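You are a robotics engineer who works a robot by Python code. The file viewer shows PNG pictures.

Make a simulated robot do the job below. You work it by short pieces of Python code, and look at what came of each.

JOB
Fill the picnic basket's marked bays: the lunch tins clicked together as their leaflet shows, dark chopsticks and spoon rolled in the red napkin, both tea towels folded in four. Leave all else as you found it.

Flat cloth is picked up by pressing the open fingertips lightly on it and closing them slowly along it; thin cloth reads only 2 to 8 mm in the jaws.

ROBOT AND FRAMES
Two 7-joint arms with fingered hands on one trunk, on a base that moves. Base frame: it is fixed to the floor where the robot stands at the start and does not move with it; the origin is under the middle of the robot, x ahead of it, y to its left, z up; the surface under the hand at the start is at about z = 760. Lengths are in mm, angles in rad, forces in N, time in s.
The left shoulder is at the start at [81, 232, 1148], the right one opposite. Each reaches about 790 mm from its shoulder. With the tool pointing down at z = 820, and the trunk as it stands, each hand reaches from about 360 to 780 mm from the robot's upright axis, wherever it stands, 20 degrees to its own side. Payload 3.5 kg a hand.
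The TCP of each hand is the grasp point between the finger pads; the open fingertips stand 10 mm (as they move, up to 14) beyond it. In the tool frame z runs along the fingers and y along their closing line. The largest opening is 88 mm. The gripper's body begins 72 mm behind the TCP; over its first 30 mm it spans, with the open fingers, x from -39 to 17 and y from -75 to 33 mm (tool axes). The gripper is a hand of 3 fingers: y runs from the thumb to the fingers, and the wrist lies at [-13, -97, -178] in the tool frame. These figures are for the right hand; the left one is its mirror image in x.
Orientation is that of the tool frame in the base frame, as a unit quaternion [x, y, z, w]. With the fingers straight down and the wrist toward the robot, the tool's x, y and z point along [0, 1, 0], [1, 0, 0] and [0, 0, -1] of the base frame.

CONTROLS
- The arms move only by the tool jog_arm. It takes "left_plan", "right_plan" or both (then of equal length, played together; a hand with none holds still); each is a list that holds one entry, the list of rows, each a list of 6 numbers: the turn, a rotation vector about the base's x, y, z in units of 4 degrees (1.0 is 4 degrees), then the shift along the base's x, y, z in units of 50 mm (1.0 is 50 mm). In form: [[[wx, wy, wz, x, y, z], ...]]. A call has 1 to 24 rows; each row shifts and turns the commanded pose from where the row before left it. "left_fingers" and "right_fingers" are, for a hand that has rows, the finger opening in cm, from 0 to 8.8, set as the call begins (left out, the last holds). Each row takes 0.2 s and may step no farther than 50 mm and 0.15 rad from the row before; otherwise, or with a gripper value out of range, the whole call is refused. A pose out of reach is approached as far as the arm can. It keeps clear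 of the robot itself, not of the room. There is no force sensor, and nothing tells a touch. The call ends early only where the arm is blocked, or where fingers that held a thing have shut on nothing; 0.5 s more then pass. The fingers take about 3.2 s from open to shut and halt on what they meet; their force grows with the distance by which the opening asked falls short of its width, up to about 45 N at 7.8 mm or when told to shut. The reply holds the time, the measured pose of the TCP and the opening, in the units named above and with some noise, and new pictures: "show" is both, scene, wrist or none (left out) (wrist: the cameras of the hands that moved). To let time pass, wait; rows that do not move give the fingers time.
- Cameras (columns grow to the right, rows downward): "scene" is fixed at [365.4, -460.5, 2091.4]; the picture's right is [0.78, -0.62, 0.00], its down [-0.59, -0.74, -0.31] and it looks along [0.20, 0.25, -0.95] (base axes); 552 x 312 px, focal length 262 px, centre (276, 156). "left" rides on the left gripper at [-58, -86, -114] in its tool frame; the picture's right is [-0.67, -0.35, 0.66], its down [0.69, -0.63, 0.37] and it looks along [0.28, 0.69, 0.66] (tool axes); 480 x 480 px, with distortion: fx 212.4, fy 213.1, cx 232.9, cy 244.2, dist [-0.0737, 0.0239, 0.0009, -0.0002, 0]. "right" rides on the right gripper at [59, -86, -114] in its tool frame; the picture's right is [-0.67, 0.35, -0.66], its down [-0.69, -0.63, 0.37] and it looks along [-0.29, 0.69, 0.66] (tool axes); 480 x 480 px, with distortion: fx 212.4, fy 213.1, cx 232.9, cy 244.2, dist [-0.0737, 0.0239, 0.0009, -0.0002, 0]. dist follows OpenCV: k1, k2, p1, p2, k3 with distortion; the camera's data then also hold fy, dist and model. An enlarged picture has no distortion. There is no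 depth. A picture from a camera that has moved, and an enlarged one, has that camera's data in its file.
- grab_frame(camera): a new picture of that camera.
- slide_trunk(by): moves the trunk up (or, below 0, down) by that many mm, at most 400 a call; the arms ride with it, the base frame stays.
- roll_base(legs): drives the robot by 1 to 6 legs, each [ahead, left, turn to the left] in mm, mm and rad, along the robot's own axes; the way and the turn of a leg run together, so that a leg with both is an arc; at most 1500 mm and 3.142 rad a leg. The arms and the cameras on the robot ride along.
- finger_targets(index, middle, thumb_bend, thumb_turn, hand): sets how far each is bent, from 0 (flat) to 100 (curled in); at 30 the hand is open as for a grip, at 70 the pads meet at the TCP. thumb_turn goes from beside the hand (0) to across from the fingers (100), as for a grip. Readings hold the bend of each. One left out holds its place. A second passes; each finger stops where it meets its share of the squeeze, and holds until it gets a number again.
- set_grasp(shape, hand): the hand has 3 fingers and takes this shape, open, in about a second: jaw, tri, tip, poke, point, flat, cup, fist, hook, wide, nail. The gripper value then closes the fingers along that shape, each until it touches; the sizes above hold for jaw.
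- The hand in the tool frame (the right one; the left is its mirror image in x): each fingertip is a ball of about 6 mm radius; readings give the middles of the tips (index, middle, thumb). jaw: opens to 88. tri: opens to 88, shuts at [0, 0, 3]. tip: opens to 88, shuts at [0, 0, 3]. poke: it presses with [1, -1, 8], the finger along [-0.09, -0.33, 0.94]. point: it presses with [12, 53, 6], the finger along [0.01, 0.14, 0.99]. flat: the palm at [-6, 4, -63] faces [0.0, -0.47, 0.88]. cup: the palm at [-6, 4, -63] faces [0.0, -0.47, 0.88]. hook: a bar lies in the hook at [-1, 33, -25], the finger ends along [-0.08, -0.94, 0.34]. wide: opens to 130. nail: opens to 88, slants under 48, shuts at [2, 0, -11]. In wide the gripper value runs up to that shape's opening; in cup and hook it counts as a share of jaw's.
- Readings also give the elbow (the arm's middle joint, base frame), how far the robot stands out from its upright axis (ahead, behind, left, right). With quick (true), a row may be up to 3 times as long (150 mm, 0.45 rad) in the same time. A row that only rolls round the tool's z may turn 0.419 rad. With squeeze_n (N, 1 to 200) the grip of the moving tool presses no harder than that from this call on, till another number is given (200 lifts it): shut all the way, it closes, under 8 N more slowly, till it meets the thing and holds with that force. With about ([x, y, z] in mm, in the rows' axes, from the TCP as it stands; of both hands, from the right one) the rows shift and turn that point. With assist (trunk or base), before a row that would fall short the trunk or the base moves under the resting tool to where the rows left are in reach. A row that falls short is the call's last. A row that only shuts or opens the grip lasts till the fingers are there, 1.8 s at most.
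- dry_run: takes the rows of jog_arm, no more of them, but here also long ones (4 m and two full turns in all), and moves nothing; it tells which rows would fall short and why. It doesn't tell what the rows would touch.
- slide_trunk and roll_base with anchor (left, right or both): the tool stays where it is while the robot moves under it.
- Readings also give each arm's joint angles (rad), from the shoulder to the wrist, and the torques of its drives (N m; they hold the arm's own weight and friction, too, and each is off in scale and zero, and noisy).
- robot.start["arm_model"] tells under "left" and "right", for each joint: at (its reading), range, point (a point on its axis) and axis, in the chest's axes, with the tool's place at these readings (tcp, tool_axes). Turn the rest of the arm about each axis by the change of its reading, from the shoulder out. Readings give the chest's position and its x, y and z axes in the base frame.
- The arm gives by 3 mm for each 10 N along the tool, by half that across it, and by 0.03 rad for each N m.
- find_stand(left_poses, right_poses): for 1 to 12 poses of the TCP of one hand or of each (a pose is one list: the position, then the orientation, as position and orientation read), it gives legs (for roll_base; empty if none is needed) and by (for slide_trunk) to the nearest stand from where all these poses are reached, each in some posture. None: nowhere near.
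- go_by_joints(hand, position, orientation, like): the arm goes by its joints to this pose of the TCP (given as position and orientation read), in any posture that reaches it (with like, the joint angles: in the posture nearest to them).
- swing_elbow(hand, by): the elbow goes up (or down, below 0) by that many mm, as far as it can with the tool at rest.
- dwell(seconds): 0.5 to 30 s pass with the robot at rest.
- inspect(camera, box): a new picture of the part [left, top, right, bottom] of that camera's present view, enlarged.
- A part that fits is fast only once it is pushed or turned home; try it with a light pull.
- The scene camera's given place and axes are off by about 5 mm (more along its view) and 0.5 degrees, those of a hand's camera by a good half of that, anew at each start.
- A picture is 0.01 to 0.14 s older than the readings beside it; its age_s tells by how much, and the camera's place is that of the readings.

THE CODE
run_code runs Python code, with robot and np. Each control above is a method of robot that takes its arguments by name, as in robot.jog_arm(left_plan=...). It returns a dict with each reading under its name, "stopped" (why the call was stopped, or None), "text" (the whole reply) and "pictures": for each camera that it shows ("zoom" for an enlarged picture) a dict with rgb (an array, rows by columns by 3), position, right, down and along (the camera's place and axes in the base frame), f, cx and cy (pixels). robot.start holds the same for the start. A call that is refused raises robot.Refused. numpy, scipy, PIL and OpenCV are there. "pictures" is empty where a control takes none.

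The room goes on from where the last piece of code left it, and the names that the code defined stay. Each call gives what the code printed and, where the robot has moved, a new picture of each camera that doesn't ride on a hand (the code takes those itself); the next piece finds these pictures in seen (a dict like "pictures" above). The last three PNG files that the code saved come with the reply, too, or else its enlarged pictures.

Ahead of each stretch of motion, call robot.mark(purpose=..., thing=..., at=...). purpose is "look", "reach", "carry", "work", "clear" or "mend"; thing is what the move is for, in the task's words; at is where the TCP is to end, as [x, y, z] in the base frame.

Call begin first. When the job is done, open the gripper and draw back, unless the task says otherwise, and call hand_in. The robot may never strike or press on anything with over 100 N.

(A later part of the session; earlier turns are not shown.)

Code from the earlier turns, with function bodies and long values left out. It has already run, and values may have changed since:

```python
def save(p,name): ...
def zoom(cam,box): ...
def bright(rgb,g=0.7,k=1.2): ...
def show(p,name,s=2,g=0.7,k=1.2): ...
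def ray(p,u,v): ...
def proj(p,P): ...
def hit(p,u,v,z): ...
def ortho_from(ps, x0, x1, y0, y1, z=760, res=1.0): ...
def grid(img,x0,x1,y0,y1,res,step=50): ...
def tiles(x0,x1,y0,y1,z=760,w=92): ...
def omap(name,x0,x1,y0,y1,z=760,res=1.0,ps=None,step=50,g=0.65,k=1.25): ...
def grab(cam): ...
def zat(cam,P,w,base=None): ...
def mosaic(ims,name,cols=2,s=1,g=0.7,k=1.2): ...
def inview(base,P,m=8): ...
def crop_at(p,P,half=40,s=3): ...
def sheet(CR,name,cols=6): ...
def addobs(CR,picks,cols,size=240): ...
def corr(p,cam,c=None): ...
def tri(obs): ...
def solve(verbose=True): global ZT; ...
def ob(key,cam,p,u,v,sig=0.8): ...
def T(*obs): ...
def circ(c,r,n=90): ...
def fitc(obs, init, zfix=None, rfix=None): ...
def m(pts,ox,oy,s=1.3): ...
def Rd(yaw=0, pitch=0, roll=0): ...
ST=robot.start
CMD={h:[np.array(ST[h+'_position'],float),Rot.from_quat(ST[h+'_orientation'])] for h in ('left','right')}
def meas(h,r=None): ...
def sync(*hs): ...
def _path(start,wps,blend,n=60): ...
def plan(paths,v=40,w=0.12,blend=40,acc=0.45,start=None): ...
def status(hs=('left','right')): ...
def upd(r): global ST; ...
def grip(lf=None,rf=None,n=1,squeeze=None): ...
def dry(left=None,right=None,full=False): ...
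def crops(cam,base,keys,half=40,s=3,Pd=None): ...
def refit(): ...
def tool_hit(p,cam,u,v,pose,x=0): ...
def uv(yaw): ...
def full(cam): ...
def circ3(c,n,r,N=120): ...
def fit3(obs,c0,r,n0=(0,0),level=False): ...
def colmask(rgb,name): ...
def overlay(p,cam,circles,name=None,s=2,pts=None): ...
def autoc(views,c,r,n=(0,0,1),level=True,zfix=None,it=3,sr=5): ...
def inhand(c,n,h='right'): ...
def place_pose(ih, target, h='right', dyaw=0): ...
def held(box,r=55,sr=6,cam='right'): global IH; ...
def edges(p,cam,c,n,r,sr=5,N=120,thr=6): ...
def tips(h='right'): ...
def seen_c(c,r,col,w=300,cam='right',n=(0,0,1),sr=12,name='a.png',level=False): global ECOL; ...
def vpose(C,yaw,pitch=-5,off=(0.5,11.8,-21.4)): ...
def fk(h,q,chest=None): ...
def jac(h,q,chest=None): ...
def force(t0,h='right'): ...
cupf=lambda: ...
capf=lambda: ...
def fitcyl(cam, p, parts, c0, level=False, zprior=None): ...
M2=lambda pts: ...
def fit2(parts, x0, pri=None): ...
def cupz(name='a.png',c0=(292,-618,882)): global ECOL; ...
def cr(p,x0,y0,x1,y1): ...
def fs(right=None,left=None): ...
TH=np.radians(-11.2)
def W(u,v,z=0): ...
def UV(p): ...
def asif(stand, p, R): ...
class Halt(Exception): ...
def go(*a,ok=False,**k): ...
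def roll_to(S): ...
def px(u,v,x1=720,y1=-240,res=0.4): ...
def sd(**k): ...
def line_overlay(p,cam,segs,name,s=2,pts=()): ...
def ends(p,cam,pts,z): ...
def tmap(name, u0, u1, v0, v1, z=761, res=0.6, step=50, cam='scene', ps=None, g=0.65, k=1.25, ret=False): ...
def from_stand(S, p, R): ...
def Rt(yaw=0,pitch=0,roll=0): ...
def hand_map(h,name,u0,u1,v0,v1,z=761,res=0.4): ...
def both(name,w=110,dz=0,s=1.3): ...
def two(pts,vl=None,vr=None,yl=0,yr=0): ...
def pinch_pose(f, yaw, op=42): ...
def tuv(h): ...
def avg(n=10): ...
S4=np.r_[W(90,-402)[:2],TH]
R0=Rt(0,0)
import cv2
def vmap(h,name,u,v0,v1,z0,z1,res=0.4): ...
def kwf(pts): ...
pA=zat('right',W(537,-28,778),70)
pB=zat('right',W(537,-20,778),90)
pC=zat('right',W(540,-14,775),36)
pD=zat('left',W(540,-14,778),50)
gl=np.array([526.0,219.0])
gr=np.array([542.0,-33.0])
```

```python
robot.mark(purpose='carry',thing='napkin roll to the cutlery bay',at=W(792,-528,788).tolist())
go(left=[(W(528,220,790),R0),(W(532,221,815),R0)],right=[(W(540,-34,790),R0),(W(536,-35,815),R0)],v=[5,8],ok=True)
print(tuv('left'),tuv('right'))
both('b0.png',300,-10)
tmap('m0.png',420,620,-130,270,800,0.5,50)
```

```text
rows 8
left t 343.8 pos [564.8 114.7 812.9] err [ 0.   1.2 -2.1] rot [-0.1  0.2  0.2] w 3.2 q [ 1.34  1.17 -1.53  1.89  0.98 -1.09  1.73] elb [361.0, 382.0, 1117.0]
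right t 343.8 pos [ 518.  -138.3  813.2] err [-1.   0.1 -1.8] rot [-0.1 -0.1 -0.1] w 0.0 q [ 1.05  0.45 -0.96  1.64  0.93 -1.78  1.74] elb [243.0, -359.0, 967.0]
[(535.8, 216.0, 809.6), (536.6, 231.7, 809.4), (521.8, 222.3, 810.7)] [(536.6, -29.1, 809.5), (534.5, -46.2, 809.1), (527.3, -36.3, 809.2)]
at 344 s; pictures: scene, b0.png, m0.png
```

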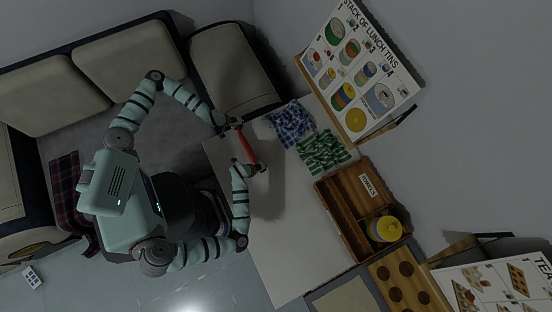

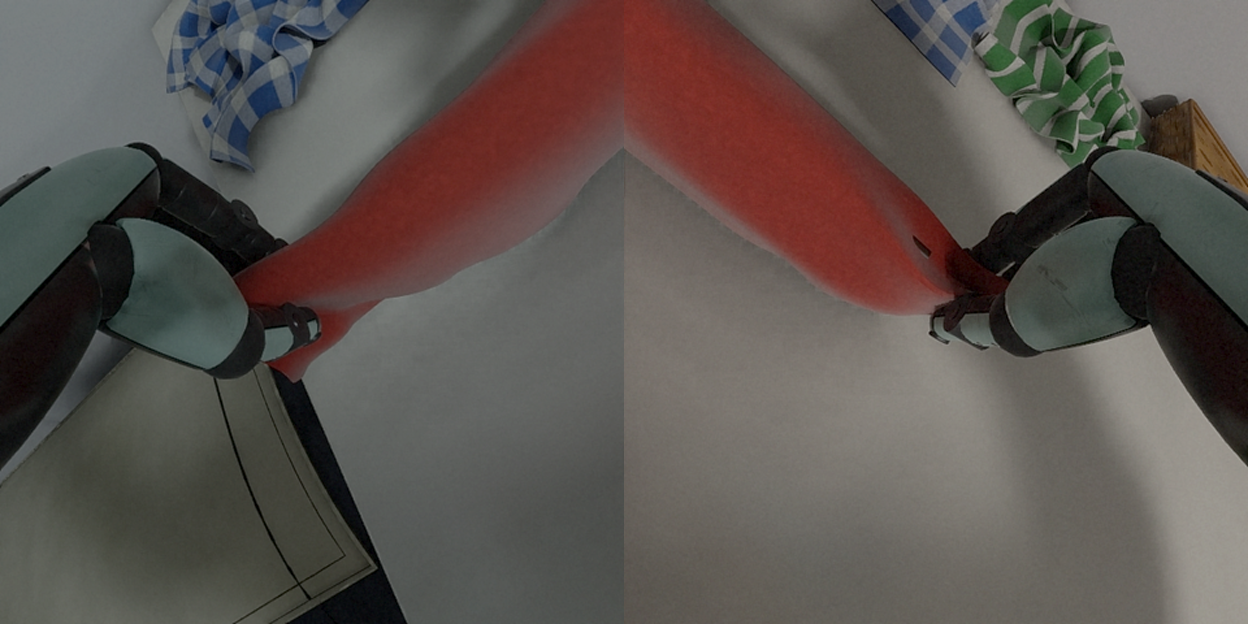

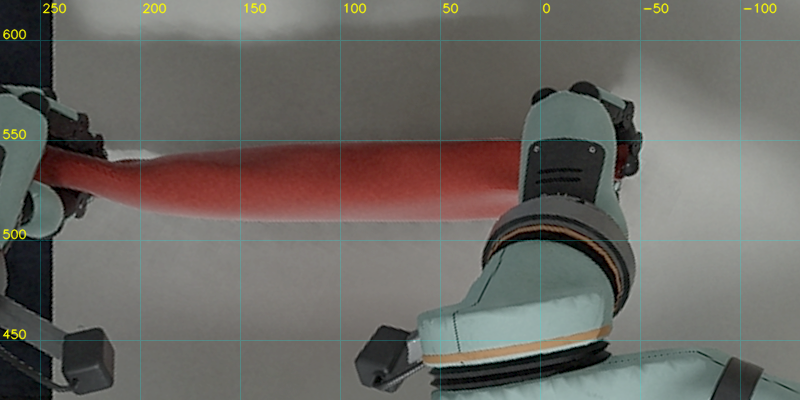

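```python
HS=128
kw=dict(left=[(W(545,200,850),R0),(W(575,-5+HS,888),R0)],right=[(W(545,200-2*HS,850),R0),(W(575,-5-HS,888),R0)])
print(sd(**kw))
go(**kw,v=20,ok=True)
r=roll_to(S4)
status()
print(UV(np.r_[ST['robot x, y, heading'][:2],0]),ST['robot x, y, heading'],tuv('left'),tuv('right'))
both('b0.png',420,-20)
tmap('m0.png',560,1080,-660,-170,790,0.6,50)
```

```text
every row is in reach
rows 8
left t 346.3 pos [587.7   9.8 886.1] err [-0.2  0.8 -1.9] rot [0.  0.2 0.3] w 3.2 q [ 1.57  0.93 -1.5   1.75  1.26 -1.3   1.76] elb [401.0, 303.0, 1144.0]
right t 346.3 pos [ 537.1 -242.6  885.4] err [-1.1 -0.4 -2.6] rot [-0.1 -0.1 -0.1] w 0.0 q [ 1.09  0.71 -0.8   1.72  1.15 -1.76  1.54] elb [228.0, -427.0, 1011.0]
base [9.6, -411.3, -0.191] [  89.3 -401.6] wanted [  10.204 -411.825   -0.195]
left t 374.0 pos [ 611.  -392.4  885.7] err [0. 0. 0.] rot [0. 0. 0.] w 3.2 q [ 1.57  0.94 -1.5   1.75  1.26 -1.3   1.76] elb [421.0, -101.0, 1144.0]
right t 374.0 pos [ 562.9 -645.3  885. ] err [0. 0. 0.] rot [0. 0. 0.] w 0.0 q [ 1.09  0.71 -0.8   1.72  1.15 -1.76  1.55] elb [256.0, -832.0, 1010.0]
left t 374.0 pos [ 611.  -392.4  885.7] err [0. 0. 0.] rot [0. 0. 0.] w 3.2 q [ 1.57  0.94 -1.5   1.75  1.26 -1.3   1.76] elb [421.0, -101.0, 1144.0]
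right t 374.0 pos [ 562.9 -645.3  885. ] err [0. 0. 0.] rot [0. 0. 0.] w 0.0 q [ 1.09  0.71 -0.8   1.72  1.15 -1.76  1.55] elb [256.0, -832.0, 1010.0]
[  89.3 -401.6] [9.6, -411.3, -0.191] [(679.6, -272.4, 882.4), (680.3, -256.6, 882.2), (665.6, -266.3, 883.5)] [(679.1, -517.8, 881.3), (677.2, -534.8, 880.9), (669.8, -525.0, 881.0)]
at 374 s; pictures: scene, b0.png, m0.png
```

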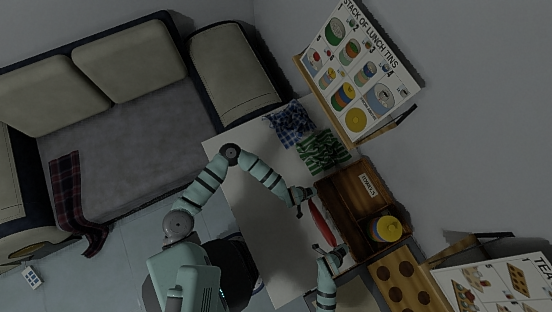

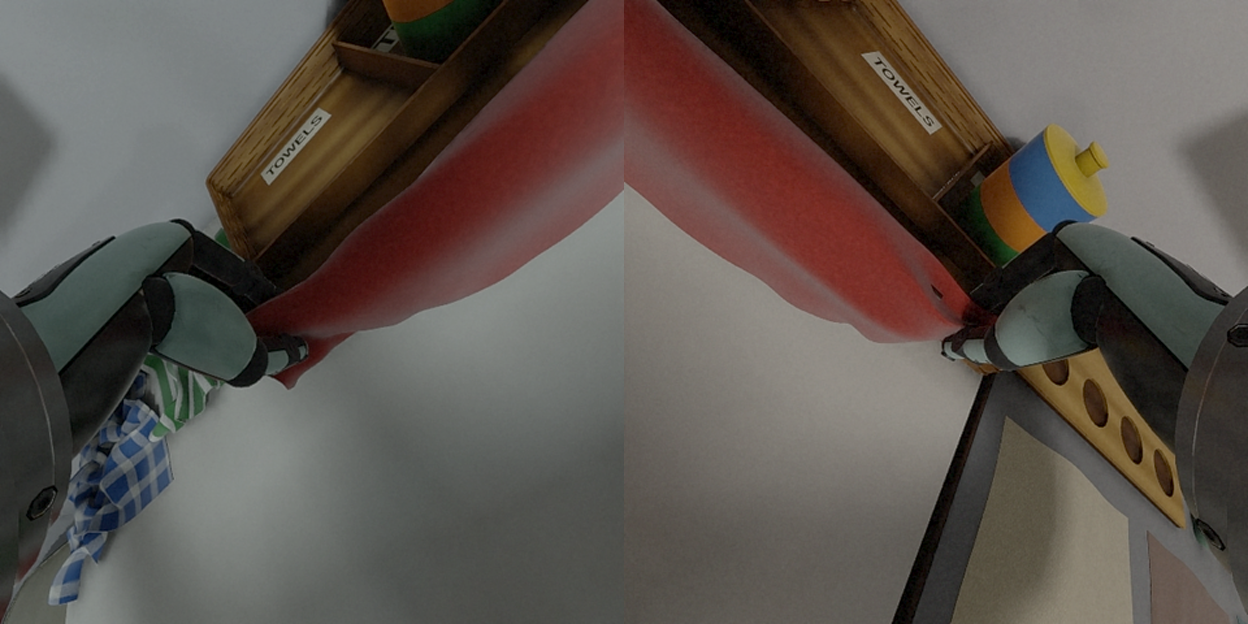

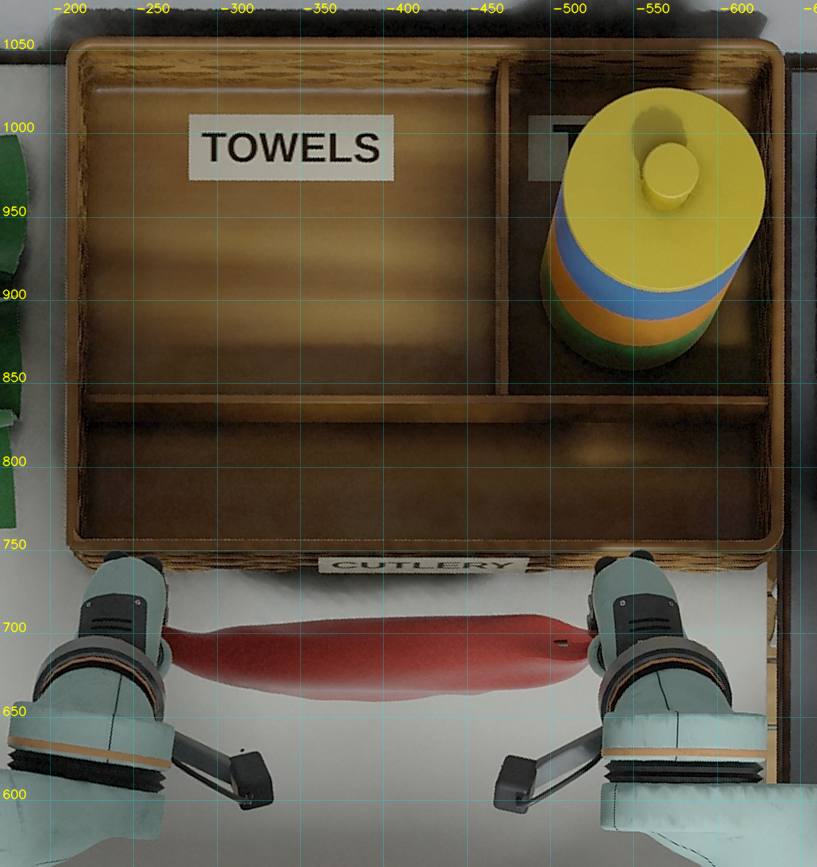

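```python
vmap('left','vl.png',658,-560,-230,780,920,res=0.45); vmap('right','vr.png',658,-560,-230,780,920,res=0.45)
print([np.round(UV(CMD[h][0]),1) for h in ('left','right')] if isinstance(CMD,dict) else CMD)
def kwb(pts,vl=-256,vr=-513): return dict(left=[(W(u,vl,z),Rt(0,p)) for u,z,p in pts],right=[(W(u,vr,z),Rt(0,p)) for u,z,p in pts])
pts=[(770,890,3),(816,880,6),(818,830,6),(800,805,3),(783,790,0)]
print(sd(**kwb(pts)))
```

```text
[array([ 675.6, -266.2]), array([ 677.5, -523.7])]
every row is in reach
at 374 s; pictures: scene, vl.png, vr.png
```

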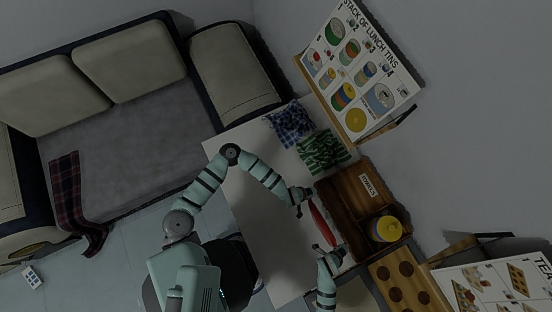

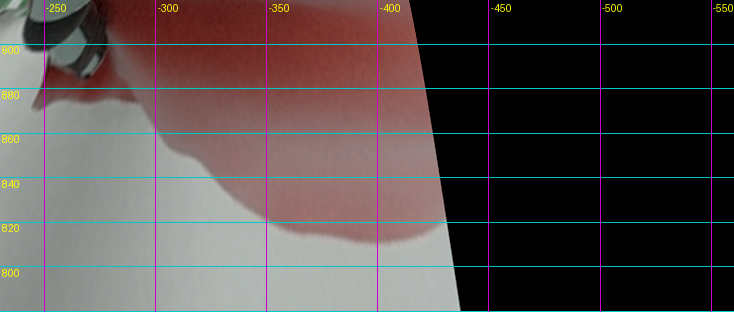

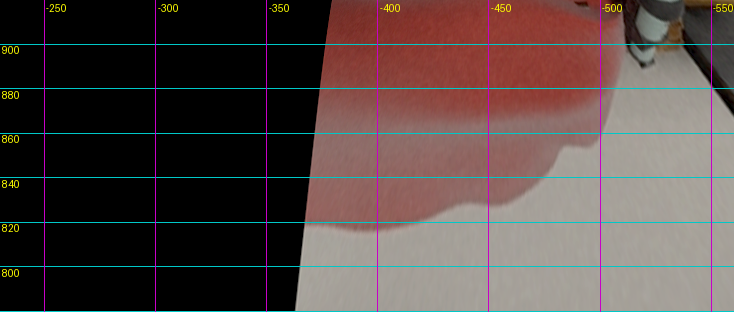

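```python
robot.mark(purpose='carry',thing='napkin roll into the cutlery bay',at=W(783,-513,790).tolist())
pts=[(715,904,2),(790,904,5),(818,880,6),(818,842,6),(806,822,5),(790,806,2),(783,790,0)]
kw=kwb(pts); kw['left'][0]=(W(715,-261,904),Rt(0,2)); kw['right'][0]=(W(715,-518,904),Rt(0,2))
go(**kw,v=[18,20,14,12,7,6,5],ok=True)
print(tuv('left'),tuv('right'))
both('b0.png',330,0)
tmap('m0.png',680,900,-660,-190,785,0.5,50)
```

```text
rows 23
left t 379.7 pos [ 717.7 -402.3  790.6] err [-0.7  0.9  0.6] rot [-0.2 -0.1 -0.1] w 3.2 q [ 1.43  0.6  -1.47  1.    1.22 -0.91  1.25] elb [428.0, -179.0, 1069.0]
right t 379.7 pos [ 668.5 -654.1  790.8] err [0.1 1.2 0.8] rot [ 0.3 -0.  -0.2] w 0.0 q [ 1.19  0.41 -0.85  0.94  0.9  -1.2   1.1 ] elb [299.0, -747.0, 1001.0]
[(786.2, -261.5, 787.3), (787.1, -245.8, 787.1), (772.2, -255.2, 788.4)] [(784.4, -505.9, 787.1), (782.4, -522.9, 786.6), (775.1, -512.9, 786.8)]
at 380 s; pictures: scene, b0.png, m0.png
```

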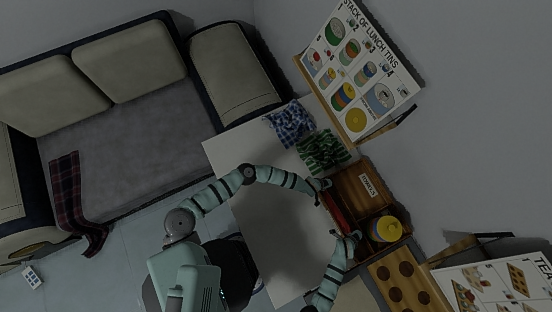

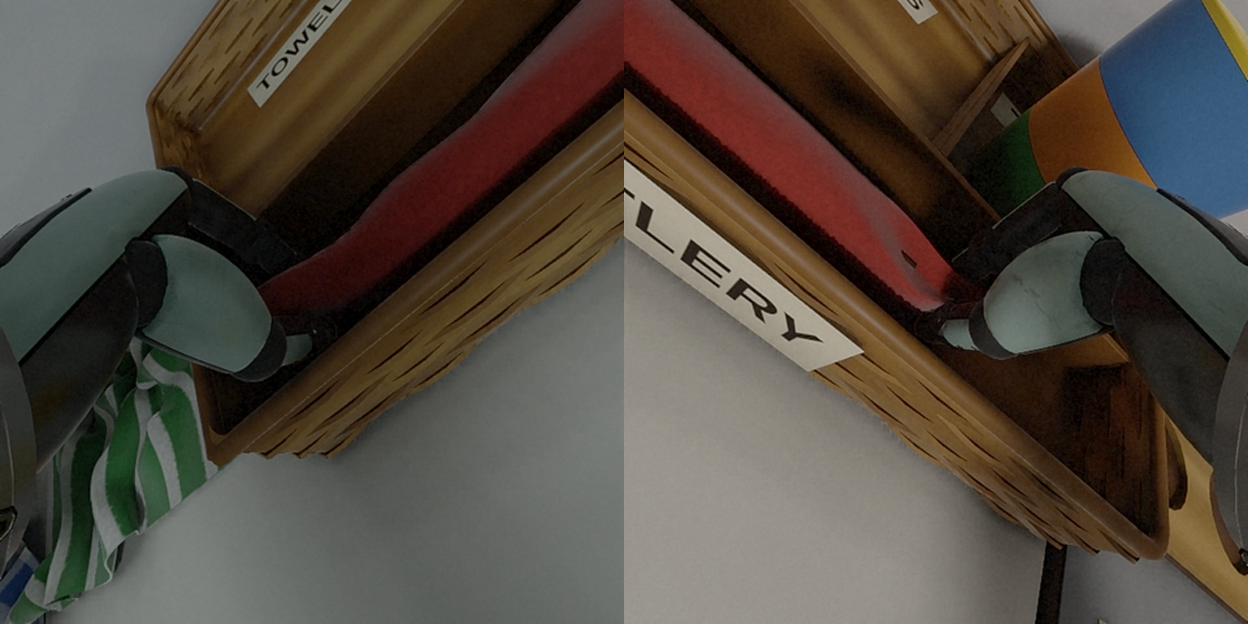

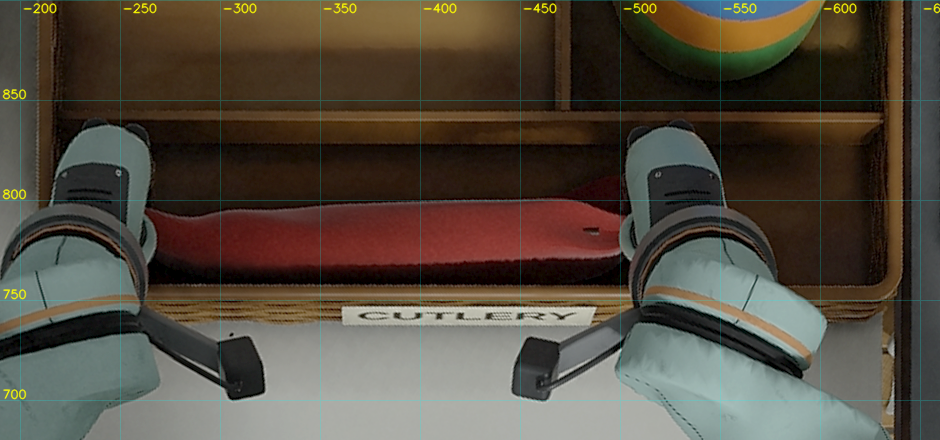

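```python
tmap('m0.png',730,850,-540,-230,780,0.3,50,g=0.4,k=1.5)
a=zat('left',W(770,-340,790),200); b=zat('right',W(770,-430,790),200)
mosaic([a,b],'z.png',cols=2,s=1.3,g=0.45,k=1.5)
```

```text
at 380 s; pictures: m0.png, z.png
```

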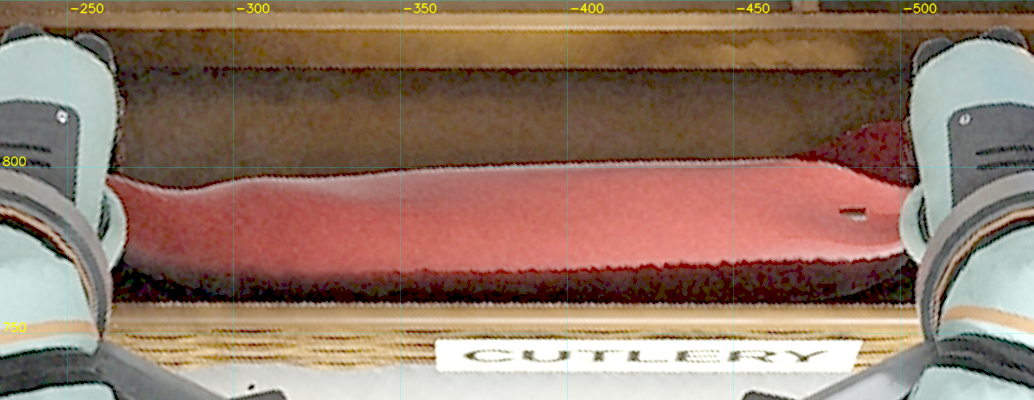

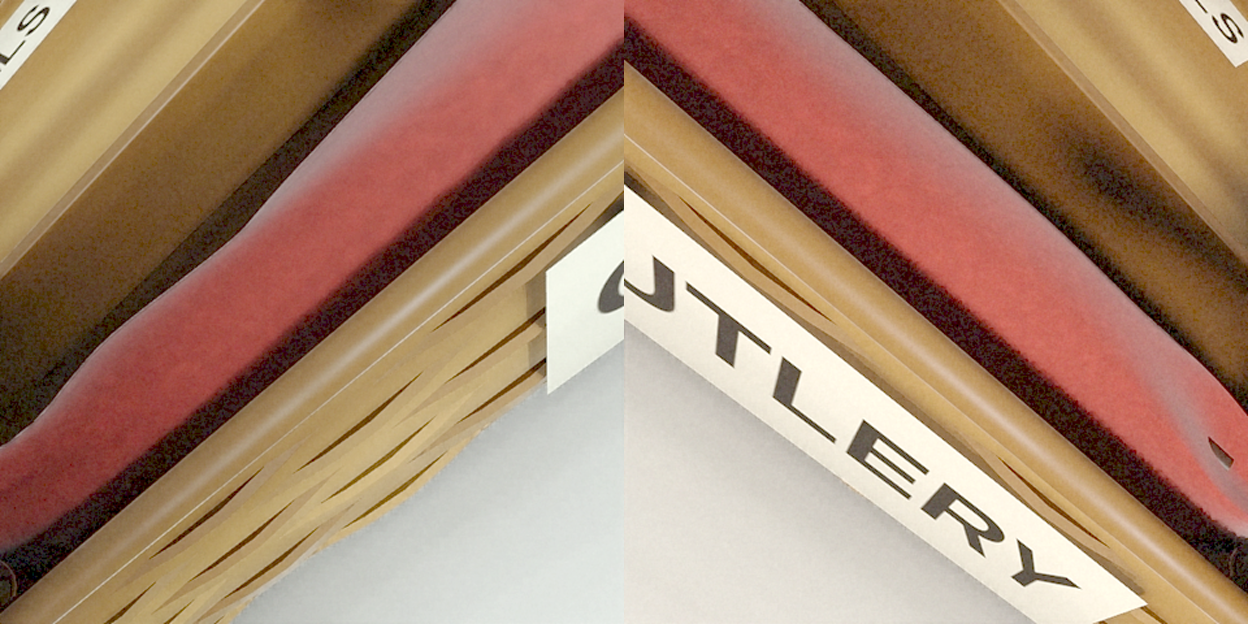

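```python
go(**kwb([(788,783,0)]),v=4,ok=True,quiet=True)
robot.mark(purpose='clear',thing='napkin roll in the cutlery bay',at=W(785,-513,860).tolist())
go(**kwb([(793,783,0)]),lf=20,rf=20,v=1.3,ok=True)
go(**kwb([(793,812,0),(790,860,0)]),lf=44,rf=44,v=[6,16],ok=True)
both('b0.png',330,-40)
tmap('m0.png',680,900,-660,-190,780,0.5,50,g=0.5,k=1.4)
```

```text
rows 4
left t 381.7 pos [ 728.1 -404.3  784. ] err [-0.1  0.9  1. ] rot [-0.2 -0.1 -0.1] w 21.6 q [ 1.42  0.55 -1.46  0.88  1.24 -0.87  1.17] elb [427.0, -194.0, 1062.0]
right t 381.7 pos [ 678.5 -656.3  784.4] err [0.2 1.  1.4] rot [ 0.3 -0.  -0.2] w 20.2 q [ 1.22  0.37 -0.85  0.83  0.89 -1.13  1.04] elb [305.0, -734.0, 1005.0]
rows 9
left t 384.1 pos [ 725.1 -403.9  860. ] err [-0.1  0.7  0. ] rot [-0.2 -0.1 -0.1] w 44.7 q [ 1.53  0.68 -1.45  1.08  1.35 -1.03  1.24] elb [434.0, -170.0, 1108.0]
right t 384.1 pos [ 674.8 -655.7  861.3] err [-0.5  1.   1.3] rot [ 0.3 -0.  -0.2] w 44.4 q [ 1.28  0.47 -0.81  1.04  1.03 -1.37  1.14] elb [308.0, -760.0, 1031.0]
at 384 s; pictures: scene, b0.png, m0.png
```

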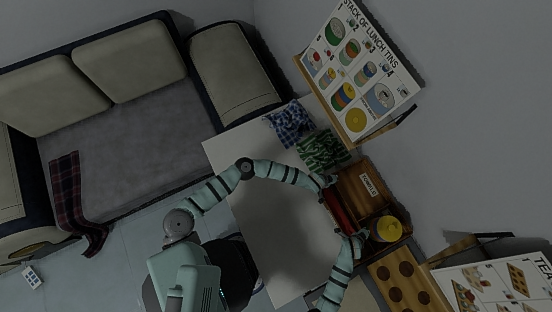

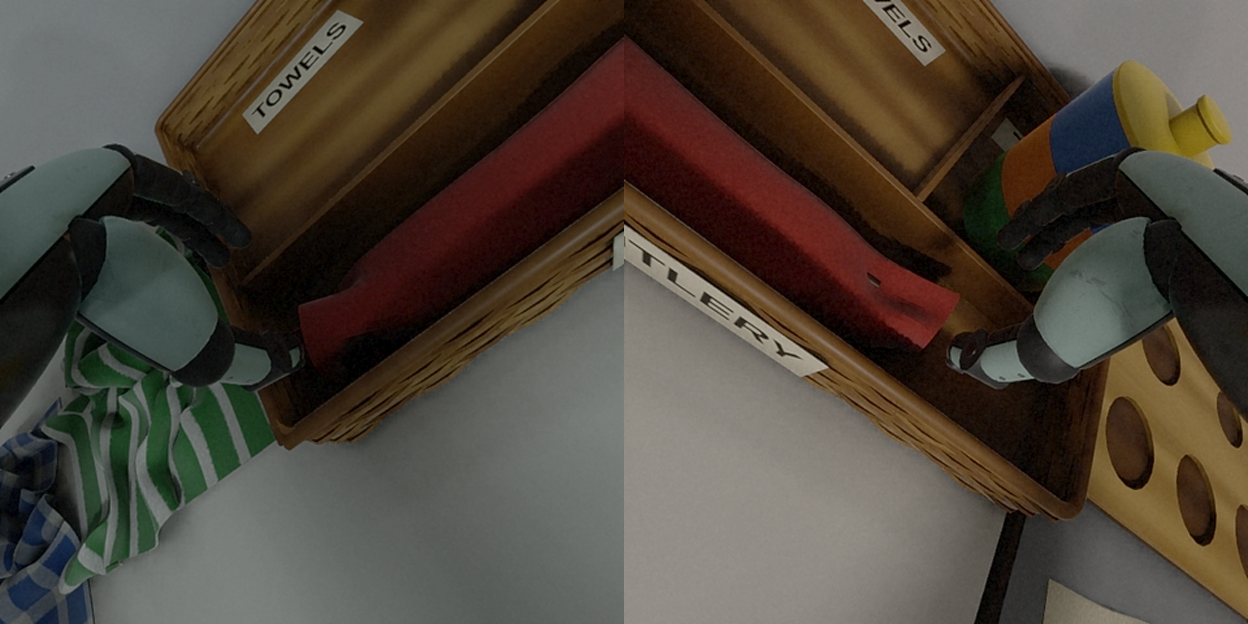

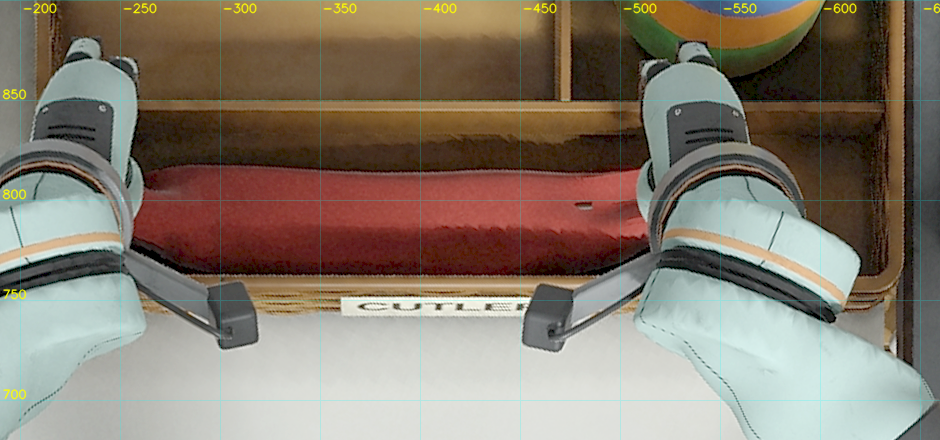

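```python
tmap('m0.png',640,1060,-230,290,765,0.5,50,g=0.6,k=1.3)
a=zat('left',W(880,-80,770),200); b=zat('left',W(790,140,770),130)
mosaic([a,b],'z.png',cols=2,s=1.5,g=0.6,k=1.3)
print(ST['trunk travel left (down, up)'],ST['stands out'])
```

```text
[-207.0, 248.0] [760.0, 240.0, 390.0, 360.0]
at 384 s; pictures: m0.png, z.png
```

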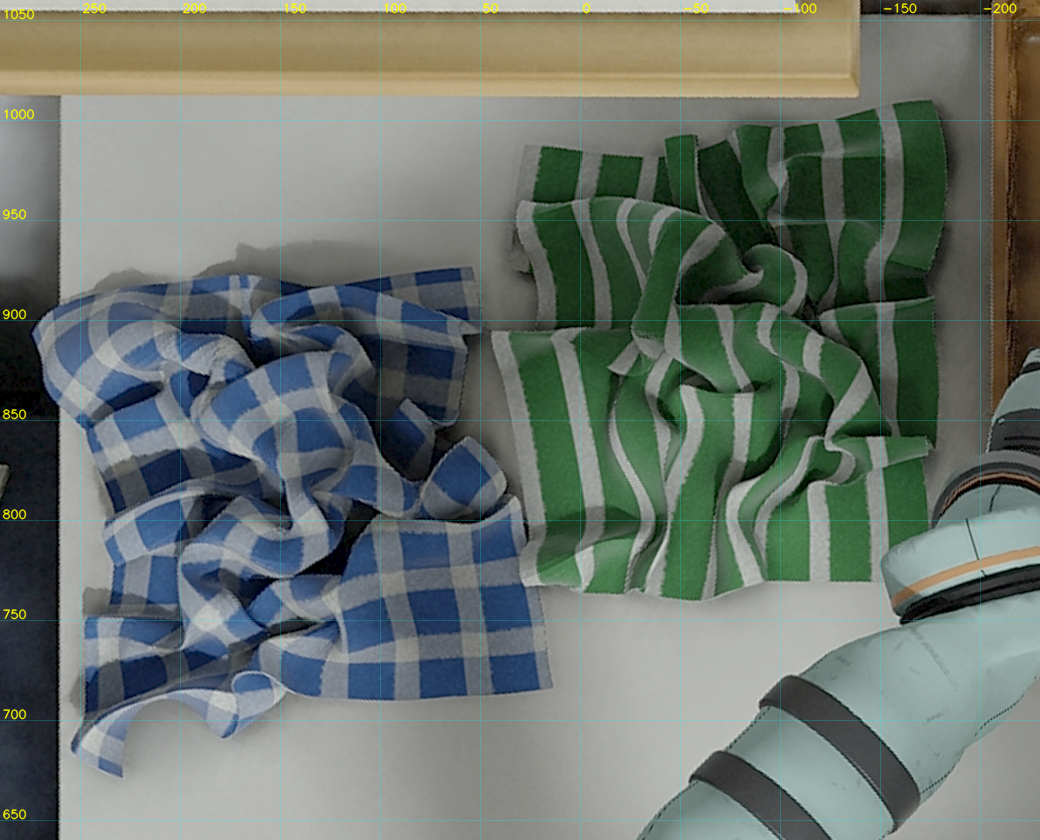

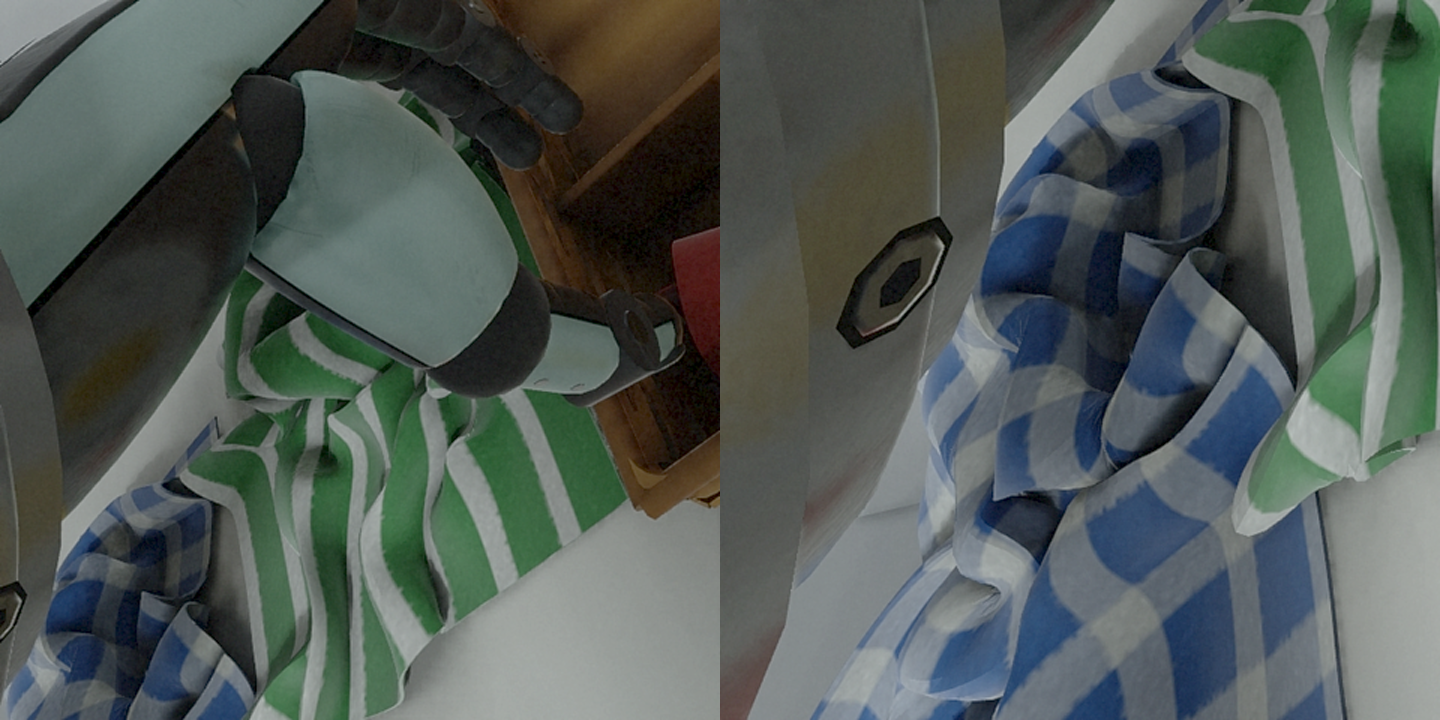

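```python
print(ST['chest position'],ST['chest axes'])
from scipy.spatial.transform import Rotation as Ro
def quat(R): 
    return (R.as_quat() if hasattr(R,'as_quat') else Ro.from_matrix(R).as_quat()).tolist()
def fst(L,R_):
    r=robot.find_stand(left_poses=[list(map(float,p))+quat(R) for p,R in L],right_poses=[list(map(float,p))+quat(R) for p,R in R_])
    return r['text']
for u,z,p,y in [(930,915,60,15),(960,915,60,15),(990,915,60,15),(1010,915,60,20)]:
    print(u,fst([(W(u,-402+80,z),Rt(-y,p))],[(W(u,-402-80,z),Rt(y,p))])[:300])
```

```text
[33.1, -414.4, 1128.4] [[0.9677, -0.1886, -0.1672], [0.1913, 0.9815, -0.0001], [0.1641, -0.0319, 0.9859]]
930 legs: []
by: -200.0
960 legs: [[150.0, 75.0, 0.0]]
by: -100.0
990 legs: [[150.0, 75.0, 0.0]]
by: -100.0
1010 legs: [[150.0, 75.0, 0.0]]
by: -100.0
at 384 s; pictures: scene
```

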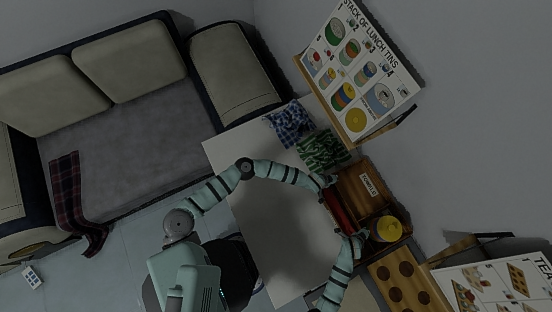

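```python
am=robot.start['arm_model']['right']
P_=np.array(am['point']); print(np.round(P_,0)); print(np.round(am['range'],2)); print(am['tcp'])
print([round(np.linalg.norm(P_[i+1]-P_[i])) for i in range(len(P_)-1)])
def maxreach(z,p,y,hs=80,lo=840,hi=1040):
    for _ in range(5):
        m=(lo+hi)/2
        t=fst([(W(m,-402+hs,z),Rt(-y,p))],[(W(m,-402-hs,z),Rt(y,p))])
        if 'legs: []' in t: lo=m; b=t.split('by:')[-1].strip()
        else: hi=m
    return round(lo)
for z,p,y in [(915,60,0),(915,60,15),(915,45,10),(915,30,10),(940,60,10),(850,40,10)]:
    print(z,p,y,maxreach(z,p,y))
```

```text
[[  37. -171.    1.]
 [  48. -238.    5.]
 [  23. -303.   62.]
 [ -10. -467.  194.]
 [  80. -470.  160.]
 [ 244. -428.   64.]
 [ 284. -428.   26.]]
[[-1.15  2.97]
 [-0.4   2.57]
 [-2.57  2.57]
 [ 0.03  2.51]
 [-2.86  2.86]
 [-2.86  2.86]
 [-3.    3.  ]]
[368.8, -416.0, -95.6]
[67, 90, 213, 96, 194, 55]
915 60 0 928
915 60 15 928
915 45 10 909
915 30 10 878
940 60 10 928
850 40 10 915
at 384 s; pictures: scene
```

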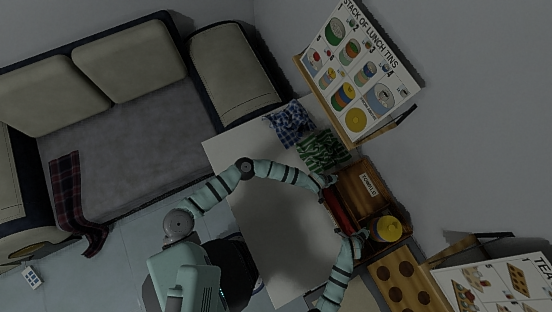

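```python
p=zoom('scene',[120,190,300,312]); show(p,'z.png',s=2,g=0.55,k=1.4)
q=grab('left'); r_=grab('right'); mosaic([q,r_],'z2.png',cols=2,s=1.4,g=0.55,k=1.3)
print(ST['text'][-900:])
```

```text
int torques: [17.08, 3.28, 6.4, -0.11, -0.2, 0.13, -0.3]
left_elbow: [434.0, -170.0, 1108.0]
right_position: [674.8, -655.7, 861.3]
right_orientation: [0.774, 0.633, 0.002, -0.002]
right_grip_width: 44.4
right_shape: jaw
right_bend: [50.0, 50.0, 49.0, 100.0]
right_fingertips: [[5.4, 28.7, 2.9], [-8.8, 28.1, 2.8], [-0.2, -28.3, 3.4]]
right_joint angles: [1.278, 0.473, -0.813, 1.04, 1.026, -1.374, 1.141]
right_joint torques: [17.5, 3.27, 6.19, 3.26, -0.26, 0.21, 0.01]
right_elbow: [308.0, -760.0, 1031.0]
left joints allow a turn about the tool's z of: [1.047, -0.873]
right joints allow a turn about the tool's z of: [0.873, -1.047]
trunk travel left (down, up): [-207.0, 248.0]
robot x, y, heading: [9.6, -411.3, -0.191]
stands out: [760.0, 240.0, 390.0, 360.0]
chest position: [33.1, -414.4, 1128.4]
chest axes: [[0.9677, -0.1886, -0.1672], [0.1913, 0.9815, -0.0001], [0.1641, -0.0319, 0.9859]]
at 384 s; pictures: z.png, z2.png
```

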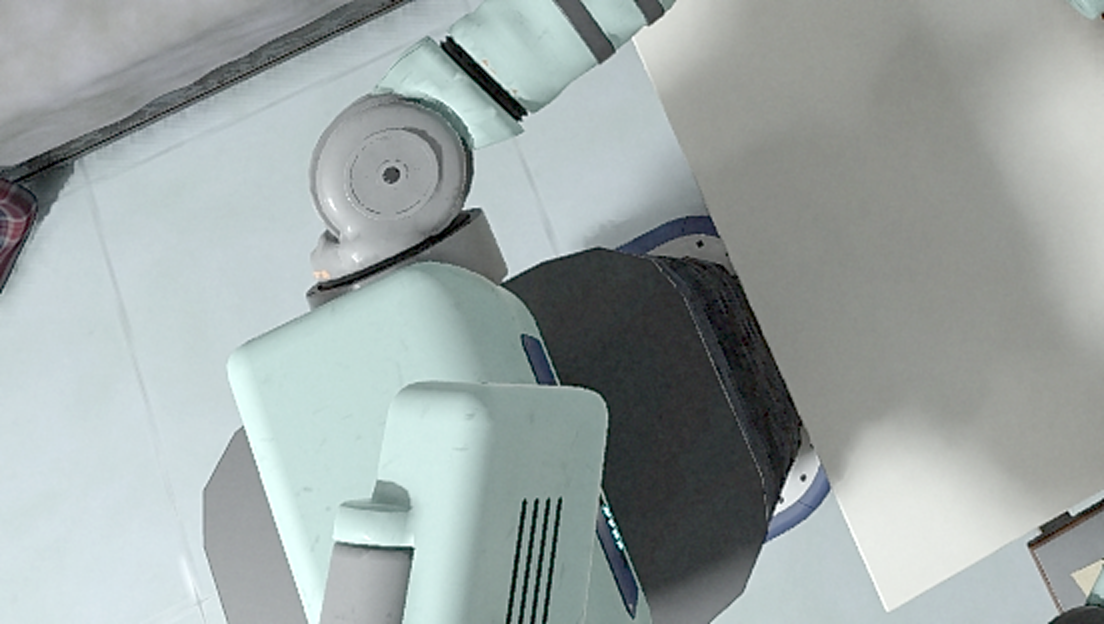

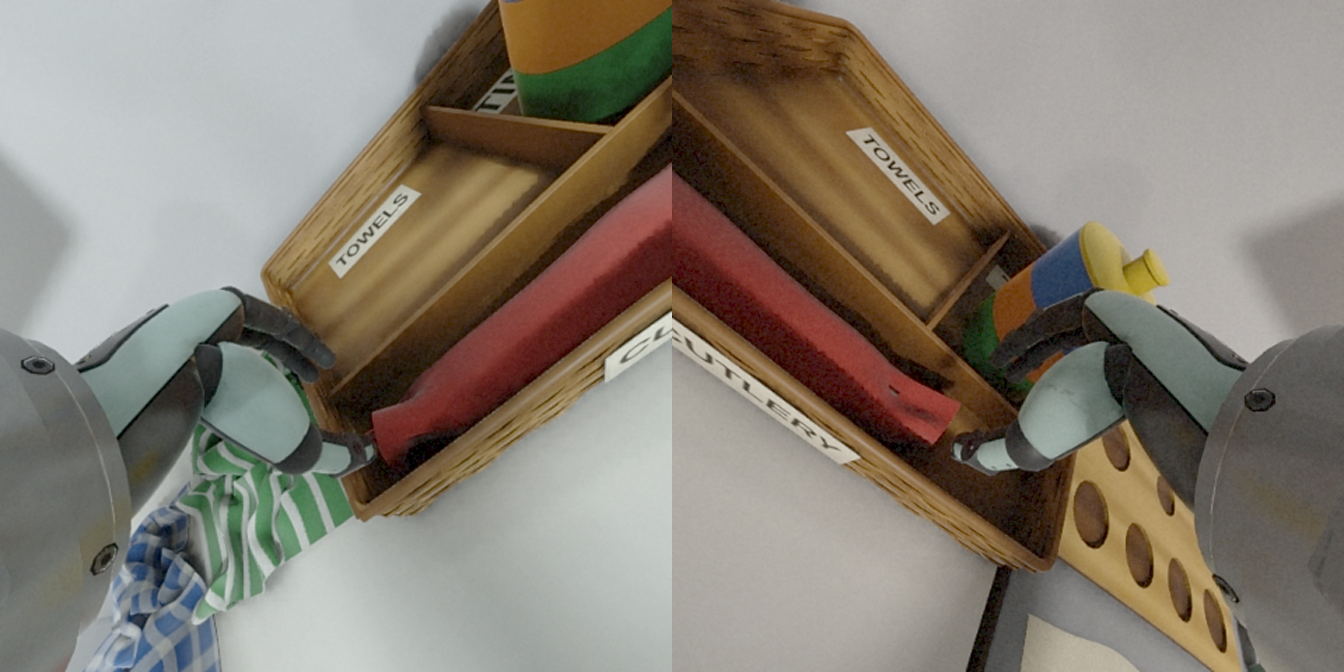

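```python
robot.mark(purpose='reach',thing='green tea towel, near corners',at=W(790,-200,860).tolist())
S5=np.r_[W(90,-92)[:2],TH]
r=roll_to(S5)
print(tuv('left'),tuv('right'))
hand_map('left','hl.png',690,890,-100,100,z=770,res=0.3)
hand_map('right','hr.png',690,890,-230,-30,z=762,res=0.3)
a=zat('left',W(775,15,780),110); b=zat('right',W(775,15,780),110)
mosaic([a,b],'z.png',cols=2,s=1.4,g=0.6,k=1.3)
```

```text
base [67.4, -112.4, -0.202] [ 87.9 -97.2] wanted [  70.416 -107.729   -0.195]
left t 386.6 pos [ 785.7 -110.3  860.1] err [0. 0. 0.] rot [0. 0. 0.] w 44.7 q [ 1.53  0.68 -1.45  1.09  1.35 -1.03  1.24] elb [496.0, 126.0, 1109.0]
right t 386.6 pos [ 734.9 -362.5  861.3] err [0. 0. 0.] rot [0. 0. 0.] w 44.4 q [ 1.28  0.47 -0.82  1.03  1.02 -1.37  1.14] elb [367.0, -463.0, 1031.0]
[(819.7, 38.7, 857.4), (819.8, 53.8, 856.7), (763.8, 45.1, 858.1)] [(820.1, -207.8, 858.4), (819.3, -222.0, 858.6), (763.1, -212.7, 857.8)]
at 387 s; pictures: scene, hl.png, hr.png, z.png
```

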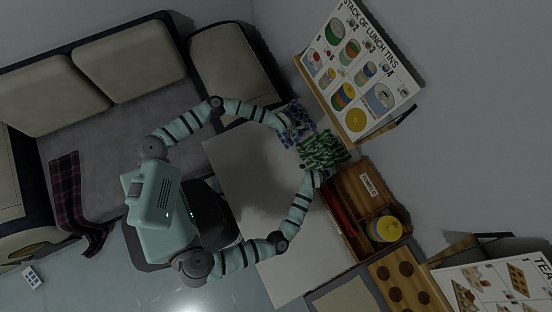

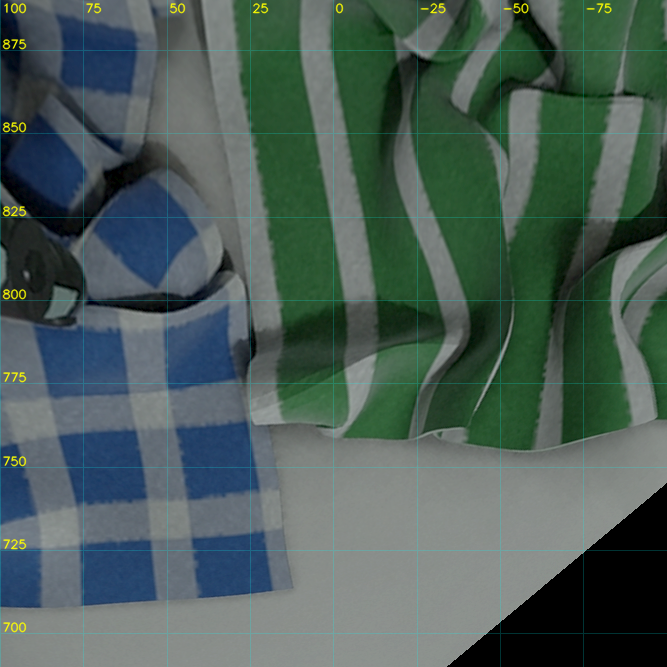

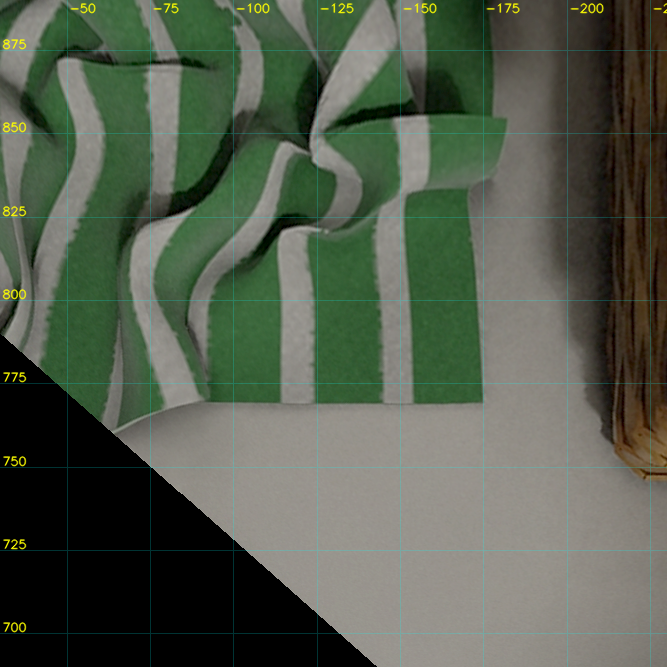

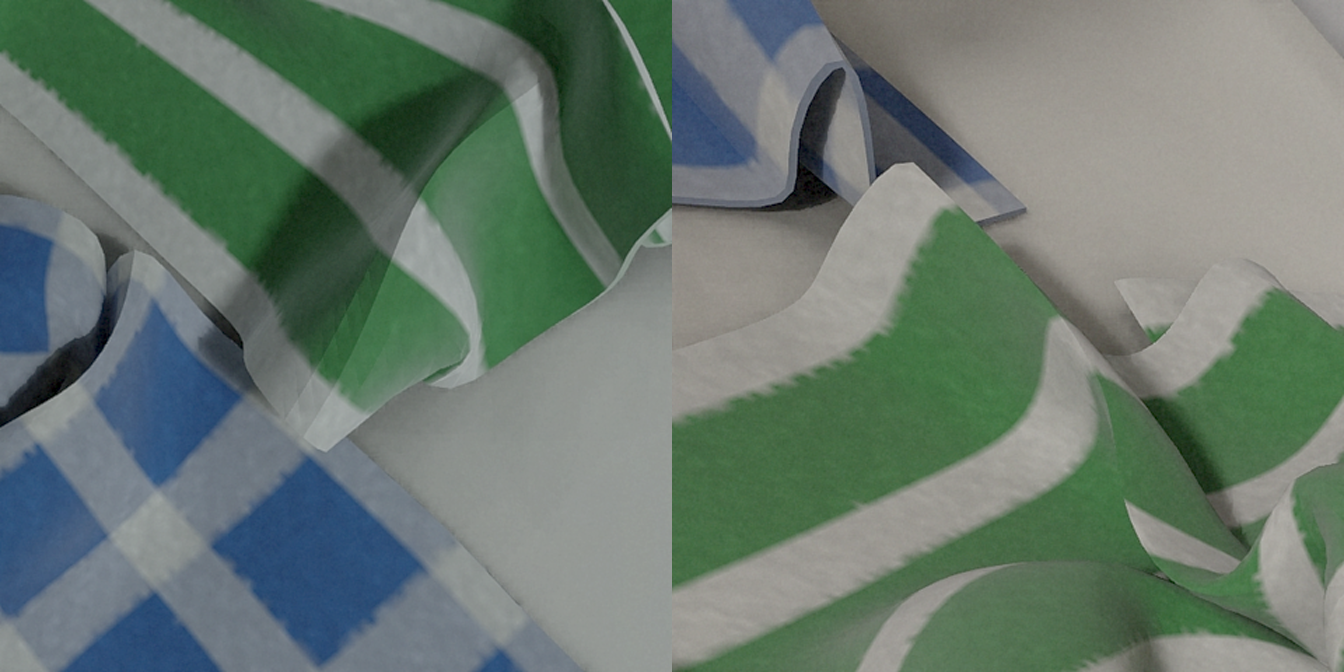

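```python
a=zat('left',W(770,10,780),70); b=zat('right',W(770,10,780),60); s=zat('scene',W(770,10,780),16)
def mark_pts(p,pts):
    im=p['rgb'].copy()
    for P,c in pts:
        x,y=np.array(proj(p,np.array([P]))).ravel()[:2]
        cv2.circle(im,(int(x),int(y)),3,c,-1)
    q=dict(p); q['rgb']=im; return q
pts=[(W(770,22,z),(255,0,0)) for z in (760,770,780,790,800)]+[(W(750,22,760),(255,255,0)),(W(770,0,760),(0,255,255))]
mosaic([mark_pts(a,pts),mark_pts(b,pts),mark_pts(s,pts)],'z.png',cols=2,s=1.4,g=0.6,k=1.3)
for p in (a,b): print(np.round(UV(p['position'])),round(p['position'][2]))
```

```text
[706. -13.] 975
[ 706. -153.] 975
at 387 s; pictures: z.png
```

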